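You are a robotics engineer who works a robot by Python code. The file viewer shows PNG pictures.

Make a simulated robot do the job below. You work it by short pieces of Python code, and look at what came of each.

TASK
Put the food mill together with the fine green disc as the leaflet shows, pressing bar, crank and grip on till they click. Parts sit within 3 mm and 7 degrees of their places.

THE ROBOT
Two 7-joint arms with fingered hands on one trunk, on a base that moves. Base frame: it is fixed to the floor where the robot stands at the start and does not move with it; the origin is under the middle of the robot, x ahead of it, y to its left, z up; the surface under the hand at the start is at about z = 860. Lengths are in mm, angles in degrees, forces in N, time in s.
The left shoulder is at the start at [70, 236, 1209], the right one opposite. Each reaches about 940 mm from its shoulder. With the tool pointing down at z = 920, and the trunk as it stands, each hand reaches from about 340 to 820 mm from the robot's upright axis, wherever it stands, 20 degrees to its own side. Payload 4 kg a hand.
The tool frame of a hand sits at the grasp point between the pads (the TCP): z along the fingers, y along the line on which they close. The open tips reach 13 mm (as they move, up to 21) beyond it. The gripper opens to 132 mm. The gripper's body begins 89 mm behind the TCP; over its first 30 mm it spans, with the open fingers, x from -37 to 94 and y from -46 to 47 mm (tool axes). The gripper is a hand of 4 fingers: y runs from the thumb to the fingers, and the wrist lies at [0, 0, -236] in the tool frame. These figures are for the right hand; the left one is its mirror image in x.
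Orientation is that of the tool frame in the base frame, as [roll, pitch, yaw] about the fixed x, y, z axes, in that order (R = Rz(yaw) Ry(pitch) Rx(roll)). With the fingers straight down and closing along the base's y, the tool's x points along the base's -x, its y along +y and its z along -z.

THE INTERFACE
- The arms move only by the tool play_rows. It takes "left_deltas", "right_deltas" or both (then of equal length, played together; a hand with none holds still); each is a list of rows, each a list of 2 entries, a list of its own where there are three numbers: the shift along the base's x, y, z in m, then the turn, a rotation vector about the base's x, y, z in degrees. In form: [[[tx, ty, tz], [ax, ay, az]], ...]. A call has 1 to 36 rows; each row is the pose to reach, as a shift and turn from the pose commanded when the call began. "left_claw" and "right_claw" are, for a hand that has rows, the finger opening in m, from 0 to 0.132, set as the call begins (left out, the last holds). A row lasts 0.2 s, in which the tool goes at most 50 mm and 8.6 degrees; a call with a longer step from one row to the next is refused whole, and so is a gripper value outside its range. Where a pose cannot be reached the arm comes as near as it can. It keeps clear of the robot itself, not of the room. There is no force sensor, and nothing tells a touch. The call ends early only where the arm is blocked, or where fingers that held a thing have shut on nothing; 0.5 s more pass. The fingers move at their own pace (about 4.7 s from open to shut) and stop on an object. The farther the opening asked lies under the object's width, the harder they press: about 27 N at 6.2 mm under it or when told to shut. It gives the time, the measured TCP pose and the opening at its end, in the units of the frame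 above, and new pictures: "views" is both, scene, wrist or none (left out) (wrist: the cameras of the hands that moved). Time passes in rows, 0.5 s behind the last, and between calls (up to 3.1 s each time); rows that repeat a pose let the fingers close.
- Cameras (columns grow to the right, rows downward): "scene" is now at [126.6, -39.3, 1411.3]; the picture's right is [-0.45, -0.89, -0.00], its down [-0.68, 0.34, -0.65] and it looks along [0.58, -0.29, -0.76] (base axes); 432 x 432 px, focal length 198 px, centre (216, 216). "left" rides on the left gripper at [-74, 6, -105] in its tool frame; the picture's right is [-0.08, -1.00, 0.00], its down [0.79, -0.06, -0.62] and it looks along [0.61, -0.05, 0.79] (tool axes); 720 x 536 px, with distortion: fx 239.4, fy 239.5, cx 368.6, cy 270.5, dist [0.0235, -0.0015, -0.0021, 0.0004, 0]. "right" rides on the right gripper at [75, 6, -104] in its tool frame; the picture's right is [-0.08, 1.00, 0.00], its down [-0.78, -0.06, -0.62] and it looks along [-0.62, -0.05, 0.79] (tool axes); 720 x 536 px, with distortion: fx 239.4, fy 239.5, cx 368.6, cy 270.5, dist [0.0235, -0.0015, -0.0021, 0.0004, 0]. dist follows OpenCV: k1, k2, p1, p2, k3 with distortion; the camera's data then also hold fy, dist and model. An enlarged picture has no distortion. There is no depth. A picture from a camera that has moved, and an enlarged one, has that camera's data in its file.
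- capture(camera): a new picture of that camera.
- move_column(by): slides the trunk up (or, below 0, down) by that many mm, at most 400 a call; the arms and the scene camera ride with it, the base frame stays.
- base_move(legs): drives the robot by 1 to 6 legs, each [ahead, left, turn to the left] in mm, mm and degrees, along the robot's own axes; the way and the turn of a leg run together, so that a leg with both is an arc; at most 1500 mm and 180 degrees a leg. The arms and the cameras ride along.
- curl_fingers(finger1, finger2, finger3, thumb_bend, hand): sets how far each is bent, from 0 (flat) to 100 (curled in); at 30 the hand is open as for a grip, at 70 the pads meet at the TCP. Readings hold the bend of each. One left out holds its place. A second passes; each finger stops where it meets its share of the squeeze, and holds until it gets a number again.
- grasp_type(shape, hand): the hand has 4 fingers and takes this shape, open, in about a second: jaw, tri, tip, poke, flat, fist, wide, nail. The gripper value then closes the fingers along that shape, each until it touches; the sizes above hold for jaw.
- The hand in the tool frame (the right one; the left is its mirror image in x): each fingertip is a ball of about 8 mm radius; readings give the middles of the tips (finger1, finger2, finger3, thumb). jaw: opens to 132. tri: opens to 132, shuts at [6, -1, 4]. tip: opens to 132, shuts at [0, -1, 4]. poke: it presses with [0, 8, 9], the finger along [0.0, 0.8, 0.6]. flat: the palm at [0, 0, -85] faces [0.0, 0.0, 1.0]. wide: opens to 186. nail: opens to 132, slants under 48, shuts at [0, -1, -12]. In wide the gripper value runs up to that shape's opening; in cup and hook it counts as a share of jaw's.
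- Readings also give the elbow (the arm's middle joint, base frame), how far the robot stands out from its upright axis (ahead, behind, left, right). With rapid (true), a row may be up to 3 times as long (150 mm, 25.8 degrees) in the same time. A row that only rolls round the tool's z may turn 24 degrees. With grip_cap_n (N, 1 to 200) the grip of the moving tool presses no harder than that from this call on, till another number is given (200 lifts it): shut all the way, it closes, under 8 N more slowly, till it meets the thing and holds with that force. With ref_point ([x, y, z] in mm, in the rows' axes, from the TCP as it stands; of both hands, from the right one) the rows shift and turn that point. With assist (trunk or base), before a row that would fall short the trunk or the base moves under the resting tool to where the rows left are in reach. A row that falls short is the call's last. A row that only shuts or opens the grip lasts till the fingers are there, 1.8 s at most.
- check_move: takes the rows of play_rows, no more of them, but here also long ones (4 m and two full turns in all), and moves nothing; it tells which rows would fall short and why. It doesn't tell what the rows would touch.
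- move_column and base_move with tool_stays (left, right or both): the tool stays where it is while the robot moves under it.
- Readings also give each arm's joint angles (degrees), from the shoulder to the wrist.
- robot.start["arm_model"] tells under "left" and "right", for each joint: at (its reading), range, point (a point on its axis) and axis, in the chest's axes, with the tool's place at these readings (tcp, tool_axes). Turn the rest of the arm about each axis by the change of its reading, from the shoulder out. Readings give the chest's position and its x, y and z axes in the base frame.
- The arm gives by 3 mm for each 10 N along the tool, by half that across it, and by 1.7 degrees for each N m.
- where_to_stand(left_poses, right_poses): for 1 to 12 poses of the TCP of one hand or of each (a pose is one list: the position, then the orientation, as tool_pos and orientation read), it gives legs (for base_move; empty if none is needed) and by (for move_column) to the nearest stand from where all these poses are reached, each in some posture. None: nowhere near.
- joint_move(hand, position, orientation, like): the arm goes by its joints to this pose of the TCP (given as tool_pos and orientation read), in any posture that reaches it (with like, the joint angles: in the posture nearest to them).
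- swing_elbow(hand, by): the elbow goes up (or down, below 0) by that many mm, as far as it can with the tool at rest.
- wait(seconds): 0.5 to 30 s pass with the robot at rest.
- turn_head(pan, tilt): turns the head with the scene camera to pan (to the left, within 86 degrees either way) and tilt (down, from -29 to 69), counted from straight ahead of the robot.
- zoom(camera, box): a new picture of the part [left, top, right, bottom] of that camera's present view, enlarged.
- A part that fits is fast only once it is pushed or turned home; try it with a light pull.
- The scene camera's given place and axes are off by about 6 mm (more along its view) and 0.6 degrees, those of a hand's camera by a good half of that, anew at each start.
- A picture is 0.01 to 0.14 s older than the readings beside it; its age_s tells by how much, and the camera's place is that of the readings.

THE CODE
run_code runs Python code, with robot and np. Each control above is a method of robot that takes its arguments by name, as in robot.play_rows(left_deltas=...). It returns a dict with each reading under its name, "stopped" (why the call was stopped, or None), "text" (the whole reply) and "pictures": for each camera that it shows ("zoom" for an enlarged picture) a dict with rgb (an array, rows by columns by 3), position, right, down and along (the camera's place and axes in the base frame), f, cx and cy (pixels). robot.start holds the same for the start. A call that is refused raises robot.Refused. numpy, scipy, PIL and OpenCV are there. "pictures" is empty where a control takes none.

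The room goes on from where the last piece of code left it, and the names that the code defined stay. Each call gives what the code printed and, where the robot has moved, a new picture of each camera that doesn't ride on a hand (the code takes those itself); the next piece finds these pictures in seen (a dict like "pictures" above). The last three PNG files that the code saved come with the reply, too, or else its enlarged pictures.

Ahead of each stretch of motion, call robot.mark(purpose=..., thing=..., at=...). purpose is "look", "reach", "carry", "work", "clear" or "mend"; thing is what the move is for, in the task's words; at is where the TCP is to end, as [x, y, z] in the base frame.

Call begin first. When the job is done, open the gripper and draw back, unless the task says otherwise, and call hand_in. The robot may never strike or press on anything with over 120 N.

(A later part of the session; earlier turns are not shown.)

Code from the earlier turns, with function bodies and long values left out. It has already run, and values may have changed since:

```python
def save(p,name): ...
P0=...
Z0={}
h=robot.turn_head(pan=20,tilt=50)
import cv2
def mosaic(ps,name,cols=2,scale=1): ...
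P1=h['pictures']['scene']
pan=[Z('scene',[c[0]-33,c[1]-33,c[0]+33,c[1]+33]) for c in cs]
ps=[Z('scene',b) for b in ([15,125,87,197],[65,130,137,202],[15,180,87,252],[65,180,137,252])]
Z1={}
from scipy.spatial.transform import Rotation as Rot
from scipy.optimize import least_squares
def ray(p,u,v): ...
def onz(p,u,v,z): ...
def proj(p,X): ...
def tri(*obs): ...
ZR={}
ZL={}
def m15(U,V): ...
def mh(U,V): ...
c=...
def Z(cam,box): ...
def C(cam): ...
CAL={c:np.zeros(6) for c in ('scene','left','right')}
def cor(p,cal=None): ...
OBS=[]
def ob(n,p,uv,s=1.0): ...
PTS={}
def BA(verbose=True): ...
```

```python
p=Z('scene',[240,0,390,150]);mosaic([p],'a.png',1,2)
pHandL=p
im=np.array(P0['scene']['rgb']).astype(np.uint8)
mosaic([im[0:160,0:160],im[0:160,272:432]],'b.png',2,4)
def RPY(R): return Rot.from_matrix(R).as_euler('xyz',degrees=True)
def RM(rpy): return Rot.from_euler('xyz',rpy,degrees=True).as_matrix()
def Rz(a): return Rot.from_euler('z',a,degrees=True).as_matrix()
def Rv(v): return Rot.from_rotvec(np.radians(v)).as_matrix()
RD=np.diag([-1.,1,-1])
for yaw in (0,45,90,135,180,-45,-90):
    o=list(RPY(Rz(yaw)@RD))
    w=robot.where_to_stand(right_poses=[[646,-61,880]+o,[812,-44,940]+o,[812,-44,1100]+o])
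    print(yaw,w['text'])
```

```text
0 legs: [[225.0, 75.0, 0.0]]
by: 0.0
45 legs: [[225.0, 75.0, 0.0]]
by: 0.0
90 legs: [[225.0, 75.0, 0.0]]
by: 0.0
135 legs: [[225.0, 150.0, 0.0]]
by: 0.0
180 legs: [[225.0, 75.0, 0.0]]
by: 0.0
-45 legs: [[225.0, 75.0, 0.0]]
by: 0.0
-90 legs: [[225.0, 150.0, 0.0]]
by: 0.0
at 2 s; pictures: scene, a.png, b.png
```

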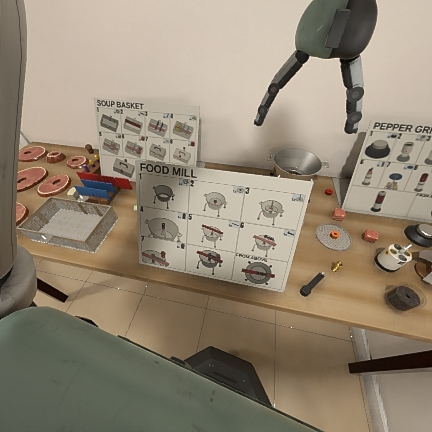

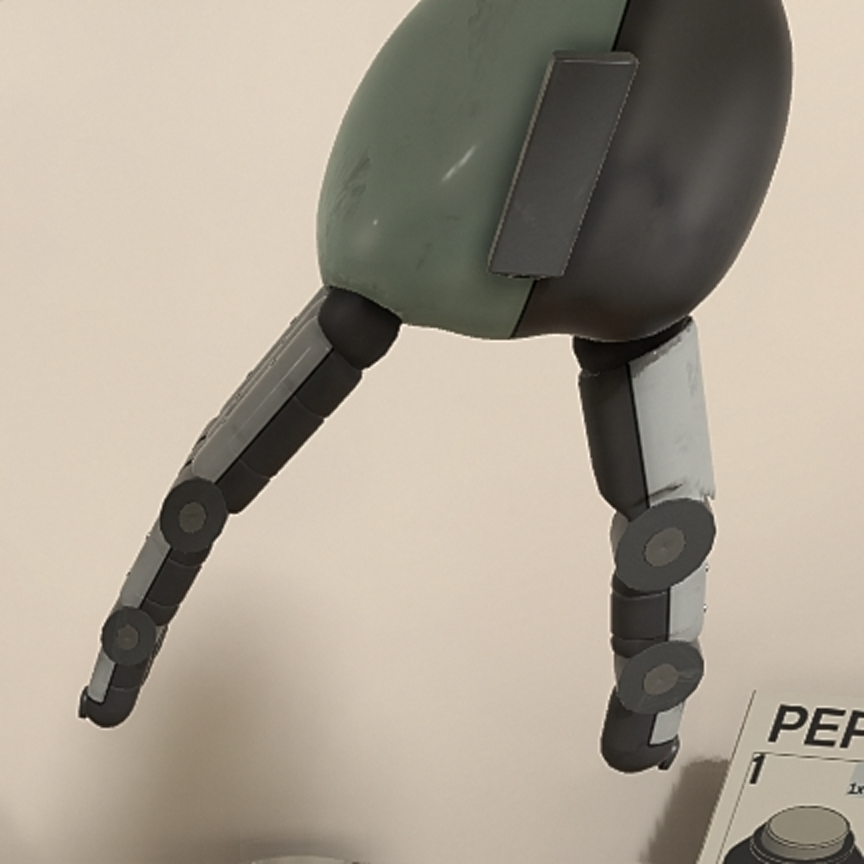

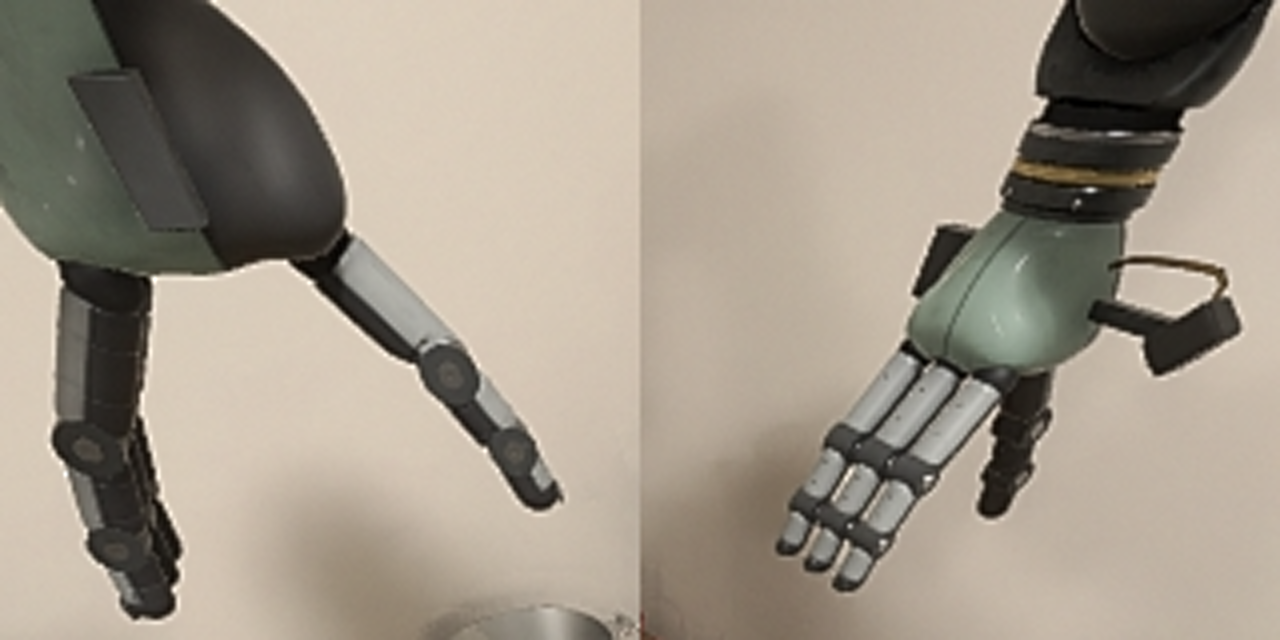

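```python
pw=Z('right',[230,0,410,170]);pl=Z('left',[400,200,560,340]);pt=Z('left',[250,215,490,445])
mosaic([pw,pl,pt],'a.png')
mosaic([P0['scene']],'b.png',1,3)
```

```text
at 2 s; pictures: a.png, b.png
```

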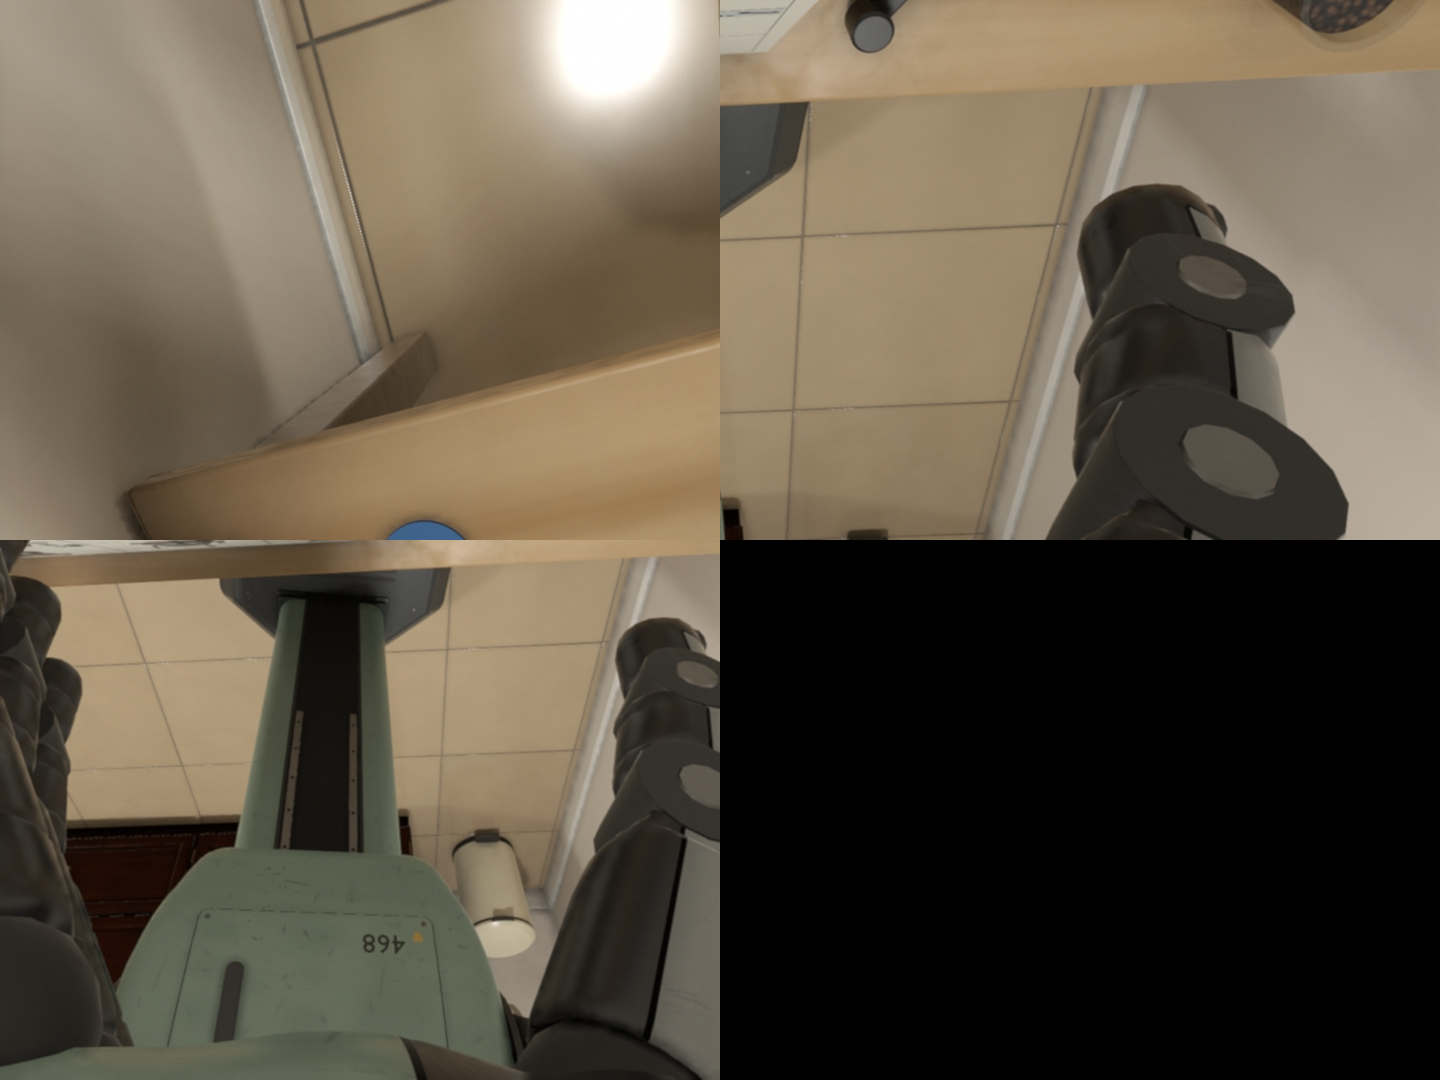

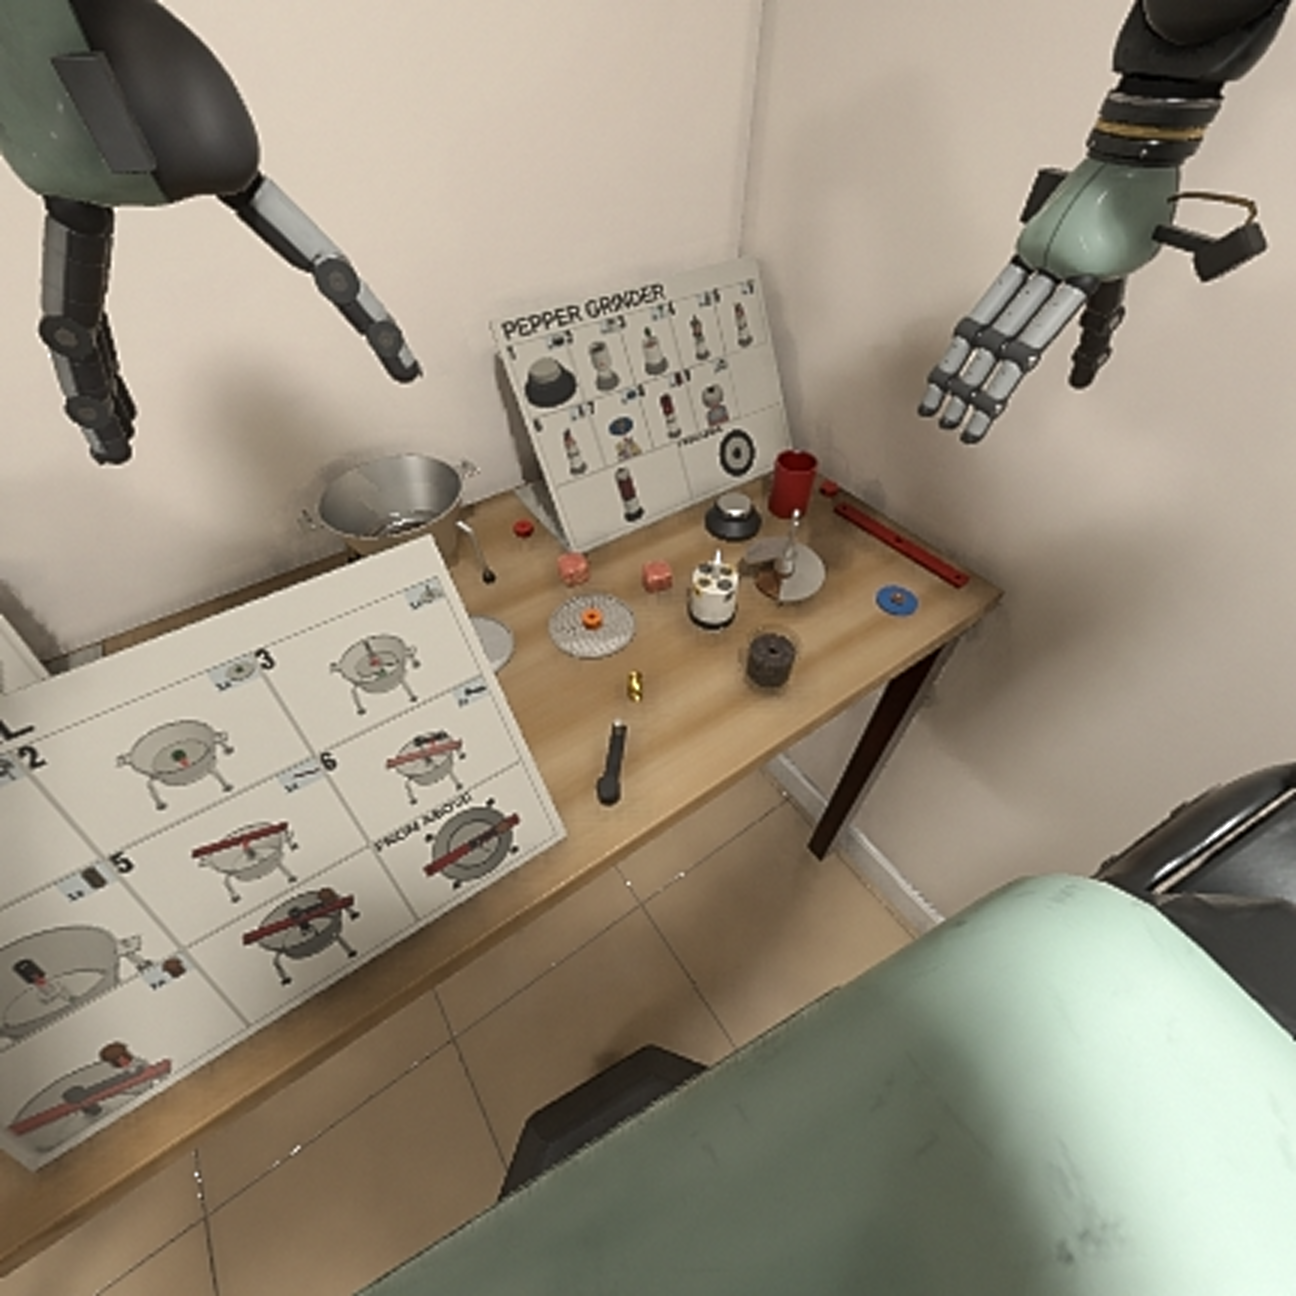

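```python
def plane(p,a,b):
    o,d1=ray(cor(p),*a);_,d2=ray(cor(p),*b);n=np.cross(d1,d2);n/=np.linalg.norm(n);return n,n@o
for nm,(A,B) in dict(top=(plane(pw,(253,0),(358,360)),plane(pl,(426,86),(288,540))),bot=(plane(pw,(286,0),(380,348)),plane(pl,(385,88),(265,540)))).items():
    for x in (0,300,559):
        print(nm,np.linalg.solve(np.array([A[0],B[0],[1,0,0]]),[A[1],B[1],x]))
print('front edge',onz(cor(pw),131,490,861.5),onz(cor(pw),719,334,861.5),onz(cor(pl),0,104,861.5),onz(cor(pt),0,45,861.5))
print('leaf base',[onz(cor(P0['left']),u,v,864) for u,v in ((398,106),(158,121),(351,121))])
print('pep top L',ray(cor(P0['scene']),490/3,313/3))
print('col front',[onz(cor(pt),u,v,z) for u,v,z in ((330,60,250),(330,60,300),(330,312,1000),(330,312,1050),(330,312,1100))])
print('chest front scene',[onz(cor(P0['scene']),700/3,1070/3,z) for z in (1300,1250,1200,1100)])
print('base front',[onz(cor(P0['scene']),590/3,1080/3,z) for z in (50,150,250)])
AM=robot.start['arm_model']
def FK(hand,q,st=None,chest=None):
    m=AM[hand];R=np.eye(3);t=np.zeros(3);pts=[]
    for i in range(7):
        p=np.array(m['point'][i]);a=np.array(m['axis'][i]);a/=np.linalg.norm(a)
        pts.append(R@p+t)
        Ri=Rv(a*(q[i]-m['at'][i]));t=t+R@(p-Ri@p);R=R@Ri
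    tcp=R@np.array(m['tcp'])+t;Rt=R@np.array(m['tool_axes']).T
    if chest is None: chest=(np.array(st['chest position']),np.array(st['chest axes']).T)
    c,Rc=chest
    return Rc@tcp+c,Rc@Rt,np.array(pts)@Rc.T+c
for hd in ('left','right'):
    a=FK(hd,h[hd+'_joint angles'],h);print(a[0],RPY(a[1]));print(a[2])
```

```text
top [   0.  -782.3  100.8]
top [ 300.  -741.5  102.4]
top [ 559.  -706.3  103.7]
bot [   0.  -760.6   24. ]
bot [ 300.  -723.4   14. ]
bot [ 559.  -691.2    5.5]
front edge [ 421.4 -712.3  861.5] [ 381.5 -433.1  861.5] [333.3 -57.7 861.5] [283.6 333.9 861.5]
leaf base [array([561.5, -50.4, 864. ]), array([503.8, 359.6, 864. ]), array([534. ,  27.9, 864. ])]
pep top L (array([ 131.7,  -45.2, 1405.1]), array([ 0.9, -0.2, -0.3]))
col front [array([-79.7,   9.1, 250. ]), array([-49.2,   8.8, 300. ]), array([  62.2,  -11.2, 1000. ]), array([ 136.7,   -9.3, 1050. ]), array([ 211.1,   -7.4, 1100. ])]
chest front scene [array([ 137. ,  -55.9, 1300. ]), array([ 139.5,  -60.9, 1250. ]), array([ 142.,  -66., 1200.]), array([ 147. ,  -76.1, 1100. ])]
base front [array([279.3,   6.9,  50. ]), array([268.5,   3. , 150. ]), array([257.6,  -0.8, 250. ])]
[ 515.4    0.2 1252.7] [180.   -0.  179.9]
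[[  70.   161.2 1208.5]
 [  70.   234.4 1208.6]
 [ 121.4  218.5 1297.9]
 [ 257.4  158.1 1492.7]
 [ 454.   -43.1 1511.7]
 [ 515.6    0.1 1489.1]
 [ 515.5    0.1 1434.1]]
[ 412.3 -527.3 1177.3] [180.    0.1 180. ]
[[  70.  -163.3 1208.6]
 [  70.  -236.6 1208.5]
 [  76.  -306.6 1285.5]
 [ 121.5 -468.7 1463.8]
 [ 403.4 -470.2 1466.8]
 [ 412.  -527.3 1413.7]
 [ 412.2 -527.3 1358.7]]
at 2 s; pictures: none, as the robot has not moved
```

```python
def IK(hand,pos,R,chest,q0,w=0.02):
    rg=np.array(AM[hand]['range'])
    def f(q):
        t,Rt,_=FK(hand,q,chest=chest)
        return np.r_[t-pos,3*np.degrees(Rot.from_matrix(Rt@R.T).as_rotvec()),w*(q-q0)]
    s=least_squares(f,np.clip(q0,rg[:,0]+.6,rg[:,1]-.6),bounds=(rg[:,0]+.5,rg[:,1]-.5))
    return s.x,np.linalg.norm(s.fun[:6])
q0=np.array(h['right_joint angles'])
T=dict(disc=(646,-61,880),bowl=(812,-44,935),bowlup=(812,-44,1110),rotor=(570,-465,940),spring=(491,-210,890),bar=(559,-654,875),crank=(394,-132,880))
for bx,by,th,up in ((140,60,8,100),(170,0,8,100),(150,100,0,100),(170,40,8,180)):
    ch=(np.array([bx,by-4,1208.3+up]),Rz(th));print('base',bx,by,th,up)
    for n,t in T.items():
        q,e=IK('right',np.array(t,float),Rz(8)@RD,ch,q0);pts=FK('right',q,chest=ch)[2]
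        print('  ',n,round(e,1),q,'elbow',pts[3],'j5',pts[4])
# leaflet top view rectified
p=pan[8];src=np.float32([[128,183],[811,305],[718,665],[77,537]])/2
o=np.array(PTS['leafTR']);br=onz(cor(P1),283,292,862);bl=onz(cor(P1),137,262,862)
ex=(br-bl)/np.linalg.norm(br-bl);n=np.cross(ex,o-br);n/=np.linalg.norm(n);ey=np.cross(n,ex)
def onleaf(u,v):
    oo,d=ray(cor(p),u/2,v/2);X=oo+d*((o-oo)@n)/(d@n);return np.array([(X-o)@ex,(X-o)@ey])
c=onleaf(421,448);hl=onleaf(232,412);hr=onleaf(612,485);sc=191.4/np.linalg.norm(hr-hl)
for nm,uv in dict(hr=(612,485),edge0=(432,470),edge1=(457,531),foot=(583,358),foot2=(533,585),rim=(430,299),grip=(560,475),barc=(641,467),barc2=(633,514)).items():
    d=(onleaf(*uv)-c)*sc;print(nm,d,np.linalg.norm(d),np.degrees(np.arctan2(d[1],d[0])))
```

```text
base 140 60 8 100
   disc 35.7 [-65.5 146.5  32.9 114.  -34.9   2.   71.7] elbow [ 543.1 -301.9 1410.5] j5 [ 621.2 -120.8 1209. ]
   bowl 67.9 [-65.5 146.5  38.9  94.1 -35.2  12.6  61.9] elbow [ 543.3 -299.6 1412.8] j5 [ 710.4 -133.8 1257.7]
   bowlup 38.4 [-65.5 146.5  67.9  83.  -72.9  19.3  50.6] elbow [ 541.7 -291.9 1426.5] j5 [ 735.   -87.1 1413.7]
   rotor 0.0 [ -9.  108.4 -21.8 104.4 -55.8  10.5  15.4] elbow [ 328.2 -489.5 1402.8] j5 [ 564.4 -451.9 1253.5]
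   spring 0.0 [-56.2 127.1  17.2 136.8 -43.7 -14.5  64.5] elbow [ 471.  -406.8 1406.2] j5 [ 509.7 -216.  1202.3]
   bar 0.1 [ 18.9  81.1 -29.4  50.  -76.8   0.1 -36.3] elbow [ 333.7 -496.5 1253.5] j5 [ 559.  -653.7 1189.8]
   crank 26.7 [-65.5 146.5  18.2 143.5 -30.5 -18.7  81.2] elbow [ 541.8 -308.2 1405.7] j5 [ 469.1 -153.2 1181.7]
base 170 0 8 100
   disc 59.7 [-65.5 146.5  35.6 119.7 -31.9  -1.2  76.1] elbow [ 573.2 -360.8 1411.5] j5 [ 625.4 -164.7 1215.8]
   bowl 82.6 [-65.5 146.5  42.  100.5 -33.8   9.   67. ] elbow [ 573.4 -358.5 1414.1] j5 [ 714.7 -169.3 1260.2]
   bowlup 50.3 [-65.5 146.5  70.4  91.5 -68.8  17.8  60.5] elbow [ 571.3 -351.6 1427.7] j5 [ 731.  -119.8 1410.8]
   rotor 0.0 [ -5.5 110.5 -25.  117.7 -54.    5.   25.7] elbow [ 352.3 -547.  1415.8] j5 [ 566.2 -459.3 1254.5]
   spring 0.0 [-63.9 140.1  25.1 141.8 -42.4 -19.5  81.4] elbow [ 554.8 -399.7 1405.8] j5 [ 517.2 -210.4 1200.3]
   bar 0.0 [-13.  104.3 -35.2  83.9 -42.8  18.6  -1. ] elbow [ 355.7 -557.7 1370.8] j5 [ 556.  -629.2 1185.7]
   crank 57.5 [-65.5 146.5  21.7 143.5 -26.4 -12.3  81.7] elbow [ 572.2 -366.6 1406.7] j5 [ 502.  -202.1 1188.8]
base 150 100 0 100
   disc 50.9 [-65.5 146.5  34.2 114.3 -32.7   1.7  64.4] elbow [ 499.5 -314.  1411. ] j5 [ 602.  -140.8 1213.5]
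   bowl 91.5 [-65.5 146.5  40.7  97.1 -31.7   9.8  56.9] elbow [ 500.  -311.6 1413.6] j5 [ 678.6 -156.5 1260.3]
   bowlup 58.4 [-65.5 146.5  68.3  87.5 -65.8  17.8  49.2] elbow [ 499.3 -304.4 1426.7] j5 [ 705.  -112.6 1407.5]
   rotor 0.0 [-36.5 114.6   2.9  96.7 -52.2  15.7  12.8] elbow [ 328.4 -452.2 1408.9] j5 [ 562.5 -445.2 1251.9]
   spring 0.0 [-57.7 131.1  19.9 132.5 -42.6 -10.5  57.7] elbow [ 432.  -391.6 1412. ] j5 [ 504.  -215.9 1203.5]
   bar 7.0 [-65.5 120.6  -8.5  60.2 -15.8  39.8  12.5] elbow [ 386.8 -438.3 1353.9] j5 [ 531.7 -599.1 1173.2]
   crank 15.7 [-65.5 146.5  19.9 143.5 -33.2 -20.8  74.8] elbow [ 497.5 -319.8 1406.1] j5 [ 448.9 -151.9 1184.9]
base 170 40 8 180
   disc 90.0 [-65.5 146.5  21.3 118.8 -18.1  -4.3  69.2] elbow [ 572.2 -326.8 1486.6] j5 [ 619.6 -181.  1250. ]
   bowl 103.0 [-65.5 146.5  29.5 102.  -22.    5.3  65.2] elbow [ 572.9 -323.2 1489.2] j5 [ 703.8 -173.6 1289.4]
   bowlup 41.1 [-65.5 146.5  56.7  92.9 -57.8  16.8  60.6] elbow [ 572.8 -314.2 1500.8] j5 [ 740.3 -102.3 1419.9]
   rotor 0.0 [-18.2 101.8 -21.1 105.9 -49.1   1.   15.9] elbow [ 361.9 -518.2 1437.6] j5 [ 569.5 -463.8 1254.8]
   spring 24.6 [-65.5 146.5   1.4 132.9 -12.3 -18.8  64.1] elbow [ 569.  -336.2 1482.2] j5 [ 525.8 -244.7 1219.1]
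   bar 0.0 [  1.9  80.2 -28.9  57.3 -62.1   5.7 -28.6] elbow [ 345.5 -518.  1316.8] j5 [ 561.7 -646.7 1189.4]
   crank 0.2 [ 44.4  50.2 -94.5 137.3 -83.5 -48.6  85.4] elbow [ 472.4 -406.6 1212.4] j5 [ 452.9 -128.9 1168.2]
Traceback (most recent call last):
  File "code11", line 21, in <module>
    c=onleaf(421,448);hl=onleaf(232,412);hr=onleaf(612,485);sc=191.4/np.linalg.norm(hr-hl)
  File "code11", line 20, in onleaf
    oo,d=ray(cor(p),u/2,v/2);X=oo+d*((o-oo)@n)/(d@n);return np.array([(X-o)@ex,(X-o)@ey])
             ~~~^^^
  File "code7", line 13, in cor
    c=(cal or CAL)[p['cam']]
                   ~^^^^^^^
KeyError: 'cam'
at 2 s; pictures: none, as the robot has not moved
```

```python
pan[8]['cam']='scene'
c=onleaf(421,448);hl=onleaf(232,412);hr=onleaf(612,485);sc=191.4/np.linalg.norm(hr-hl)
for nm,uv in dict(hr=(612,485),edge0=(432,470),edge1=(457,531),foot=(583,358),foot2=(533,585),rim=(430,299),grip=(560,475),barc=(641,467),barc2=(633,514)).items():
    d=(onleaf(*uv)-c)*sc;print(nm,d,np.linalg.norm(d),np.degrees(np.arctan2(d[1],d[0])))
import time;t0=time.time()
starts=[np.array(s,float) for s in ([120,10,-120,80,-70,50,-60],[90,30,-100,90,-70,10,0],[60,40,-90,80,-80,0,0])]
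for bx,by,th,up in ((140,60,8,100),(170,0,8,180)):
    ch=(np.array([bx,by-4,1208.3+up]),Rz(th));print('base',bx,by,th,up)
    for n_,t in T.items():
      for s in starts[:2]:
        q,e=IK('right',np.array(t,float),Rz(8)@RD,ch,s);pts=FK('right',q,chest=ch)[2]
        print('  ',n_,round(e,1),q,'elbow',pts[3],'j5',pts[4])
print(time.time()-t0)
```

```text
hr [95.2  0.2] 95.24077418103514 0.14015919780621713
edge0 [  7.6 -11.8] 14.004357950063012 -57.215822707051096
edge1 [ 26.1 -45.4] 52.3642619128204 -60.071005506267895
foot [67.4 70.1] 97.29374839614457 46.12497616830866
foot2 [ 68.9 -68.9] 97.4570597022832 -44.97254494310858
rim [-10.6  87.2] 87.83742674429372 96.90935679892027
grip [69.5  0.1] 69.51403034112364 0.10465728734738214
barc [106.8  14. ] 107.69612062653924 7.4858615843336835
barc2 [108.5 -14.4] 109.4542044050763 -7.5504749776323905
base 140 60 8 100
   disc 0.0 [  94.7   34.9 -118.8  104.1  -63.7   -2.2   67.6] elbow [ 560.8 -298.5 1320.1] j5 [ 648.9  -61.8 1194.8]
   disc 0.0 [  82.9   38.3 -101.6  102.2  -75.4   -8.6   63.3] elbow [ 550.9 -315.2 1268.3] j5 [ 657.1  -64.8 1193.9]
   bowl 0.0 [  94.1   18.7 -114.1   59.3  -72.2   15.    42.1] elbow [ 585.1 -202.  1322. ] j5 [ 796.4  -31.  1247.1]
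   bowl 0.0 [  89.1   19.6 -102.4   55.9  -79.1    6.6   37. ] elbow [ 584.8 -205.8 1298.5] j5 [ 805.6  -37.7 1249.3]
   bowlup 0.0 [ 112.6   17.1 -117.4   60.4  -83.5   28.9   39.7] elbow [ 565.1 -195.7 1427.8] j5 [ 784.   -18.5 1415.1]
   bowlup 0.0 [ 112.6   17.1 -117.3   60.4  -83.5   28.8   39.7] elbow [ 565.1 -195.9 1427.8] j5 [ 784.   -18.6 1415.1]
   rotor 0.0 [ 112.8   94.1 -121.4  100.3  -81.9   -3.     6.4] elbow [ 295.1 -509.6 1295.6] j5 [ 571.1 -468.9 1254.7]
   rotor 0.0 [ 89.   93.5 -99.4 100.6 -80.   -1.7   7. ] elbow [ 296.4 -509.6 1304.6] j5 [ 570.6 -467.2 1254.8]
   spring 0.0 [ 108.8   66.8 -139.3  136.2  -61.6  -16.7   61.9] elbow [ 435.3 -452.2 1338.1] j5 [ 512.2 -217.8 1201.5]
   spring 0.0 [  83.9   72.8 -108.9  135.7  -73.5  -18.5   60.5] elbow [ 411.7 -467.5 1286.2] j5 [ 514.2 -219.2 1200.8]
   bar 0.0 [ 103.7   84.4 -136.8   57.5  -62.    18.3  -22.9] elbow [ 344.7 -497.8 1300.9] j5 [ 565.4 -630.2 1185.9]
   bar 0.0 [  82.1   85.3 -110.8   56.   -65.5   15.   -26. ] elbow [ 341.4 -498.4 1291.1] j5 [ 565.3 -634.6 1187.1]
   crank 18.9 [  67.7   54.4 -100.5  143.5  -83.5  -26.1   88.6] elbow [ 481.8 -398.6 1218.8] j5 [ 460.3 -121.2 1173.4]
   crank 18.9 [  67.7   54.4 -100.5  143.5  -83.5  -26.1   88.6] elbow [ 481.8 -398.6 1218.8] j5 [ 460.3 -121.2 1173.4]
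base 170 0 8 180
   disc 0.0 [  82.2   25.3 -116.4   96.8  -61.1  -10.2   70.5] elbow [ 603.8 -302.8 1332.3] j5 [ 659.6  -63.8 1193.6]
   disc 0.0 [  73.    28.3 -102.5   95.1  -70.6  -16.5   65.6] elbow [ 589.3 -319.8 1289.9] j5 [ 667.4  -67.3 1191.6]
   bowl 0.0 [  84.9   12.2 -111.8   56.4  -68.     8.4   46.7] elbow [ 614.8 -222.8 1348.1] j5 [ 802.7  -37.4 1249. ]
   bowl 0.0 [  80.7   13.1 -101.7   53.7  -73.6    1.    41.6] elbow [ 611.9 -226.7 1328.4] j5 [ 811.   -43.2 1249.8]
   bowlup 0.0 [ 104.5   15.4 -112.6   68.   -77.9   20.1   51.9] elbow [ 608.6 -242.8 1464.5] j5 [ 788.7  -30.5 1420.1]
   bowlup 0.0 [ 100.6   16.3 -104.7   65.8  -83.5   14.3   49. ] elbow [ 612.1 -246.1 1445.4] j5 [ 795.8  -33.5 1422.4]
   rotor 0.0 [ 106.4   91.4 -132.5  109.3  -65.5   -8.6   16.1] elbow [ 336.6 -567.4 1373.7] j5 [ 574.8 -475.7 1253.9]
   rotor 0.0 [  81.6   91.1 -108.3  109.4  -64.8   -8.2   16.4] elbow [ 338.2 -567.2 1376.8] j5 [ 574.7 -475.2 1254. ]
   spring 0.0 [  88.1   50.9 -134.8  130.7  -52.2  -29.    70.1] elbow [ 537.2 -446.1 1360.3] j5 [ 528.2 -217.9 1195. ]
   spring 0.0 [  71.6   57.8 -113.2  130.1  -64.5  -31.6   67. ] elbow [ 500.6 -474.4 1312.3] j5 [ 530.7 -220.7 1193.2]
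   bar 0.0 [  95.9   86.9 -140.9   73.2  -46.6   12.2   -9. ] elbow [ 357.3 -562.4 1369.8] j5 [ 559.3 -637.4 1188.1]
   bar 0.0 [  73.2   87.6 -116.    72.7  -48.5   11.1  -10.6] elbow [ 353.  -563.2 1364.5] j5 [ 559.7 -638.9 1188.4]
   crank 0.1 [  77.    27.1 -132.4  136.3  -60.7  -41.8  102.3] elbow [ 591.7 -319.6 1297.9] j5 [ 443.1 -114.  1174.9]
   crank 0.0 [  65.    34.8 -117.8  135.8  -74.   -44.    99.6] elbow [ 557.4 -362.8 1250. ] j5 [ 446.  -115.6 1172.8]
0.7232663631439209
at 2 s; pictures: none, as the robot has not moved
```

```python
robot.mark(purpose='reach',thing='fine green disc',at=[656,-415,1353])
r=robot.move_column(by=180);print(r['stopped'])
r=robot.base_move(legs=[[175,38,8]]);print(r['stopped'])
r=robot.turn_head(pan=-22,tilt=55);print(r['text']);ST=r
ch=(np.array(r['chest position']),np.array(r['chest axes']).T)
qa=np.array(r['right_joint angles'])
for s in ([100,30,-115,95,-70,10,60],[80,40,-90,95,-80,0,60]):
    qb,e=IK('right',np.array([650,-80,1200.]),Rz(8)@RD,ch,np.array(s,float));print(qb,e)
    for t in np.linspace(0,1,9):
        a=FK('right',qa+(qb-qa)*t,chest=ch);print(a[0],a[1][:,2].round(2).tolist(),'elbow',a[2][3])
```

```text
None
None
time: 8.0
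left_tool_pos: [685.6, 121.8, 1430.7]
left_orientation: [179.9, -0.1, -171.9]
left_finger_gap: 131.7
left_shape: jaw
left_bend: [30.0, 30.0, 30.0, 30.0]
left_fingertips: [[-22.7, 73.4, 5.3], [0.4, 74.2, 4.9], [22.8, 74.1, 5.4], [0.5, -76.4, 3.7]]
left_joint angles: [150.1, -8.6, -131.4, 65.9, -82.1, 73.1, -124.9]
left_elbow: [404.2, 243.1, 1676.6]
right_tool_pos: [656.6, -413.1, 1356.2]
right_orientation: [180.0, -0.1, -171.9]
right_finger_gap: 131.8
right_shape: jaw
right_bend: [30.0, 30.0, 30.0, 30.0]
right_fingertips: [[23.2, 73.4, 5.1], [0.1, 74.0, 4.9], [-22.8, 74.0, 5.6], [-0.3, -75.6, 3.9]]
right_joint angles: [-4.4, 137.8, 3.1, 92.5, -83.7, 47.4, 8.6]
right_elbow: [358.2, -393.9, 1645.0]
trunk travel left (down, up): [-868.0, 72.0]
robot x, y, heading: [170.4, 51.6, 8.1]
stands out: [620.0, 288.0, 299.0, 616.0]
chest position: [174.5, 48.5, 1388.8]
chest axes: [[0.99, 0.1409, -0.0029], [-0.1409, 0.99, 0.0019], [0.0032, -0.0015, 1.0]]
head pan, tilt: [-21.9, 55.1]
[ 121.3   42.  -106.5  118.4  -83.5   22.5   74.5] 0.005821953076646954
[ 652.9 -412.6 1357.7] [0.0, 0.0, -1.0] elbow [ 356.5 -395.6 1644.4]
[ 610.8 -453.6 1308.2] [0.05, 0.17, -0.98] elbow [ 304.8 -456.4 1589.9]
[ 595.8 -438.2 1240.7] [0.06, 0.35, -0.94] elbow [ 286.1 -497.4 1516.6]
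[ 606.1 -376.4 1184.5] [0.03, 0.5, -0.87] elbow [ 304.4 -516.  1444.4]
[ 625.9 -287.9 1155.8] [-0.05, 0.58, -0.82] elbow [ 353.7 -512.4 1392.4]
[ 639.3 -196.5 1153.1] [-0.14, 0.56, -0.81] elbow [ 419.8 -489.2 1374.2]
[ 641.8 -123.4 1164.3] [-0.19, 0.45, -0.87] elbow [ 484.4 -450.6 1394.7]
[ 641.1  -82.7 1179.3] [-0.15, 0.25, -0.96] elbow [ 529.8 -401.6 1449.4]
[ 650.  -80. 1200.] [-0.0, 0.0, -1.0] elbow [ 543.  -346.7 1526.2]
[ 121.3   42.  -106.5  118.4  -83.5   22.5   74.5] 0.008609314664102438
[ 652.9 -412.6 1357.7] [0.0, 0.0, -1.0] elbow [ 356.5 -395.6 1644.4]
[ 610.8 -453.6 1308.2] [0.05, 0.17, -0.98] elbow [ 304.8 -456.4 1589.9]
[ 595.8 -438.2 1240.7] [0.06, 0.35, -0.94] elbow [ 286.1 -497.4 1516.7]
[ 606.1 -376.4 1184.5] [0.03, 0.5, -0.87] elbow [ 304.4 -516.  1444.4]
[ 625.9 -287.9 1155.8] [-0.05, 0.58, -0.82] elbow [ 353.7 -512.4 1392.4]
[ 639.3 -196.6 1153.1] [-0.14, 0.56, -0.81] elbow [ 419.7 -489.2 1374.2]
[ 641.8 -123.4 1164.3] [-0.19, 0.45, -0.87] elbow [ 484.4 -450.6 1394.7]
[ 641.1  -82.7 1179.3] [-0.15, 0.25, -0.96] elbow [ 529.8 -401.6 1449.4]
[ 650.  -80. 1200.] [-0.0, 0.0, -1.0] elbow [ 543.  -346.7 1526.2]
at 8 s; pictures: scene
```

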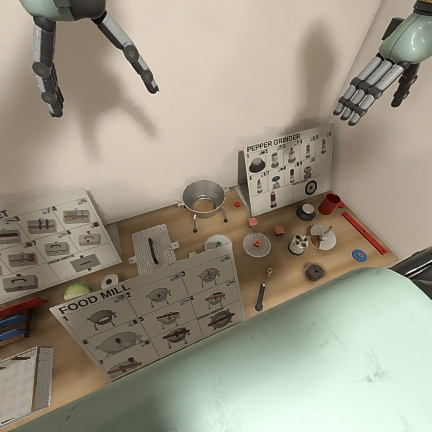

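```python
def ZX(cam,X,w=None,p=None):
    p=p or C(cam);u,v=proj(cor(p),np.array(X,float))[0]
    if cam=='scene': w=w or 72;hh=w;W=H=432
    else: w=w or 120;hh=w*.75;W,H=720,536
    u=np.clip(u,w/2,W-w/2);v=np.clip(v,hh/2,H-hh/2)
    q=Z(cam,[u-w/2,v-hh/2,u+w/2,v+hh/2]);q['stand']=STAND;return q
STAND=1
S2=C('scene')
Z2={n:ZX('scene',X,w,S2) for n,(X,w) in dict(bowl=((812,-44,940),60),disc=((646,-100,870),72),crank=((440,-170,880),60),rotor=((570,-550,900),84)).items()}
mosaic(list(Z2.values()),'a.png',2,1.5)
R2=C('right');L2=C('left');mosaic([R2,L2],'b.png')
ZR2={n:ZX('right',X,w,R2) for n,(X,w) in dict(bar=((600,-650,870),200),rotor=((570,-465,930),140),disc=((646,-61,870),140),bowl=((812,-44,950),200)).items()}
mosaic(list(ZR2.values()),'c.png')
```

```text
at 8 s; pictures: a.png, b.png, c.png
```

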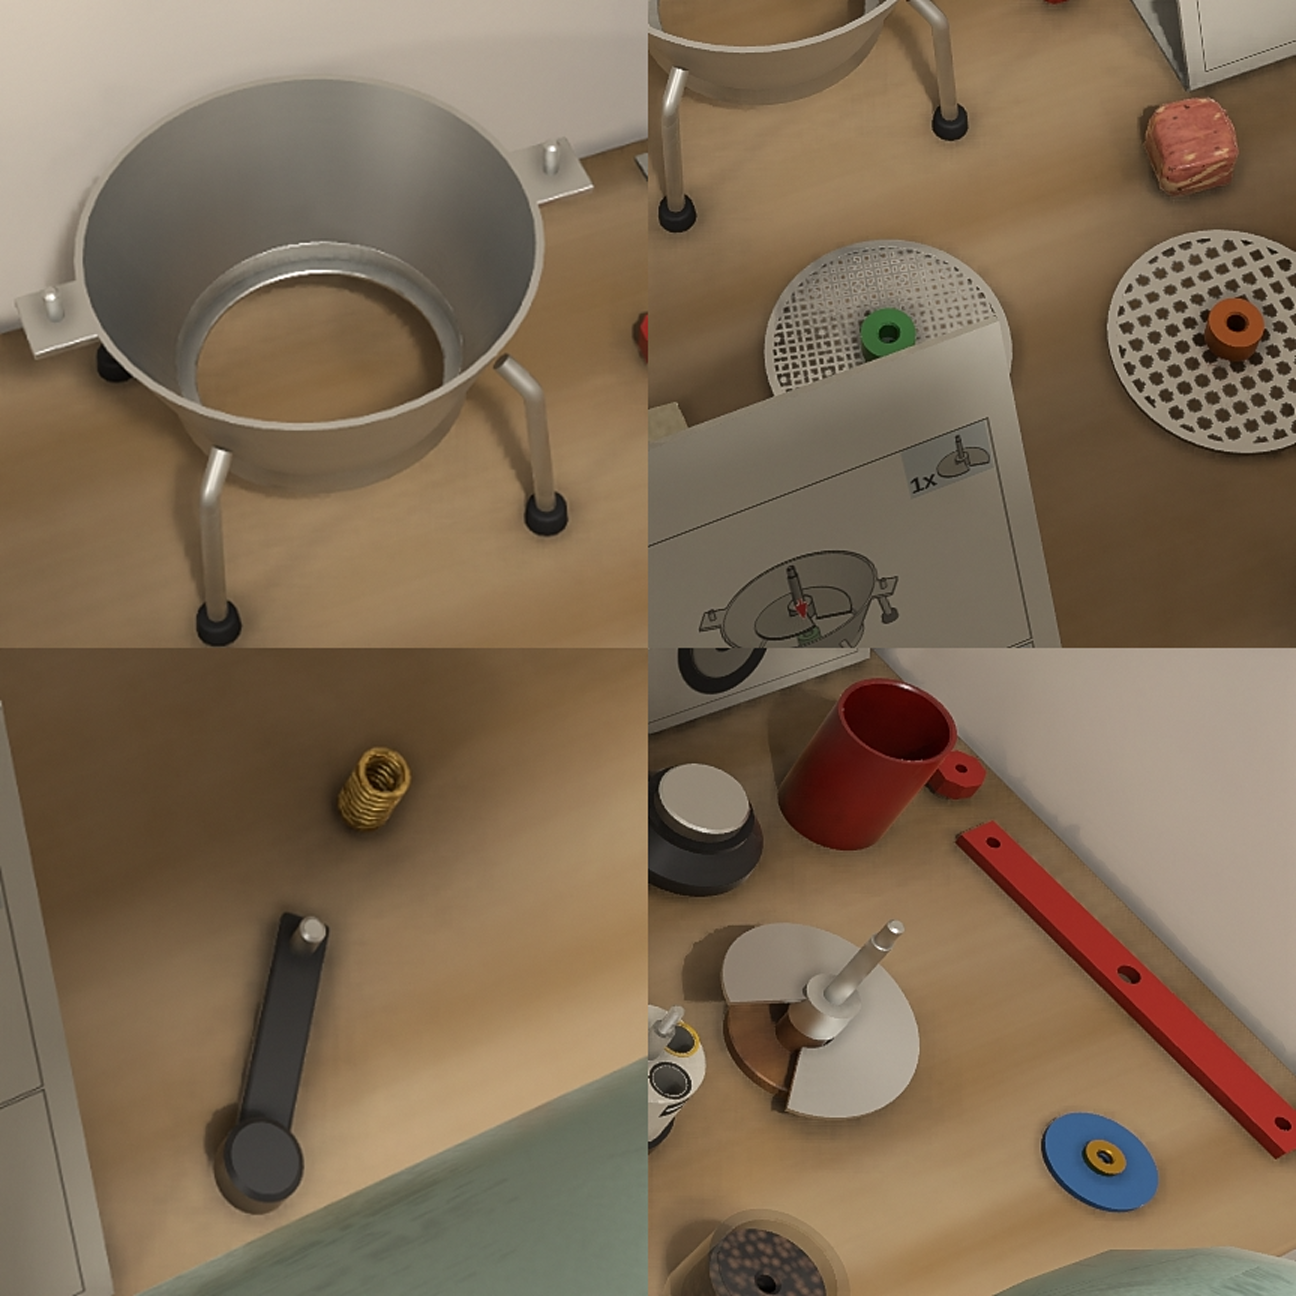

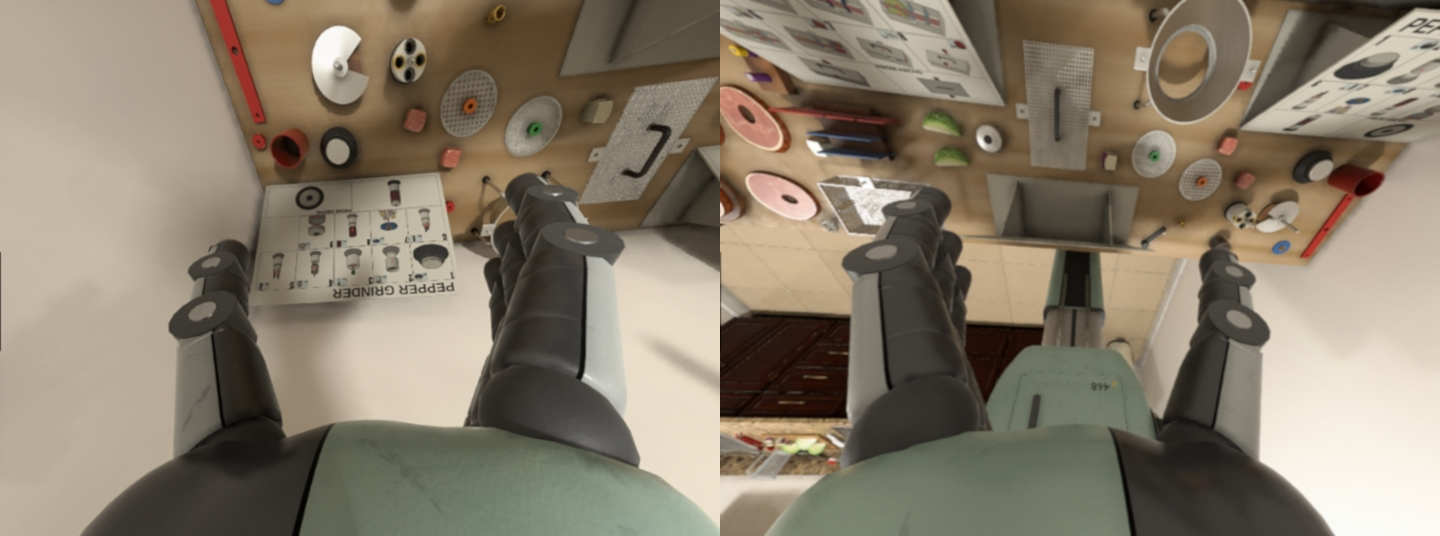

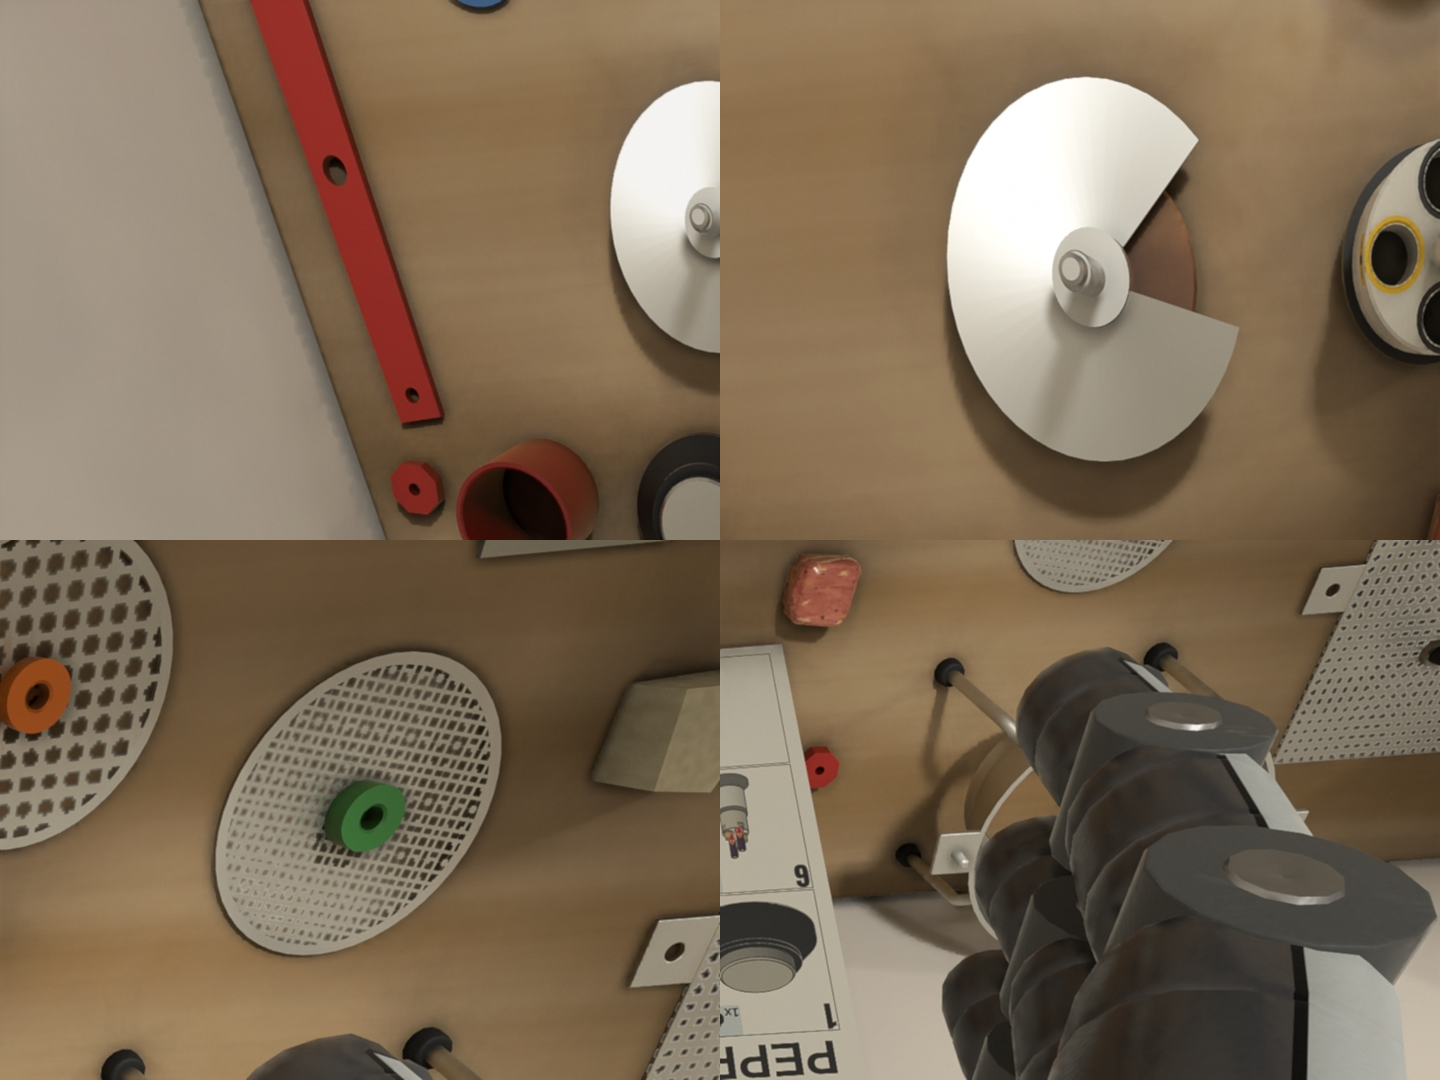

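```python
ZL2={n:ZX('left',X,w,L2) for n,(X,w) in dict(bowl=((812,-44,960),180),disc=((646,-100,870),120),rotor=((570,-550,900),130),crank=((440,-170,880),120)).items()}
mosaic(list(ZL2.values()),'c.png')
```

```text
at 8 s; pictures: c.png
```

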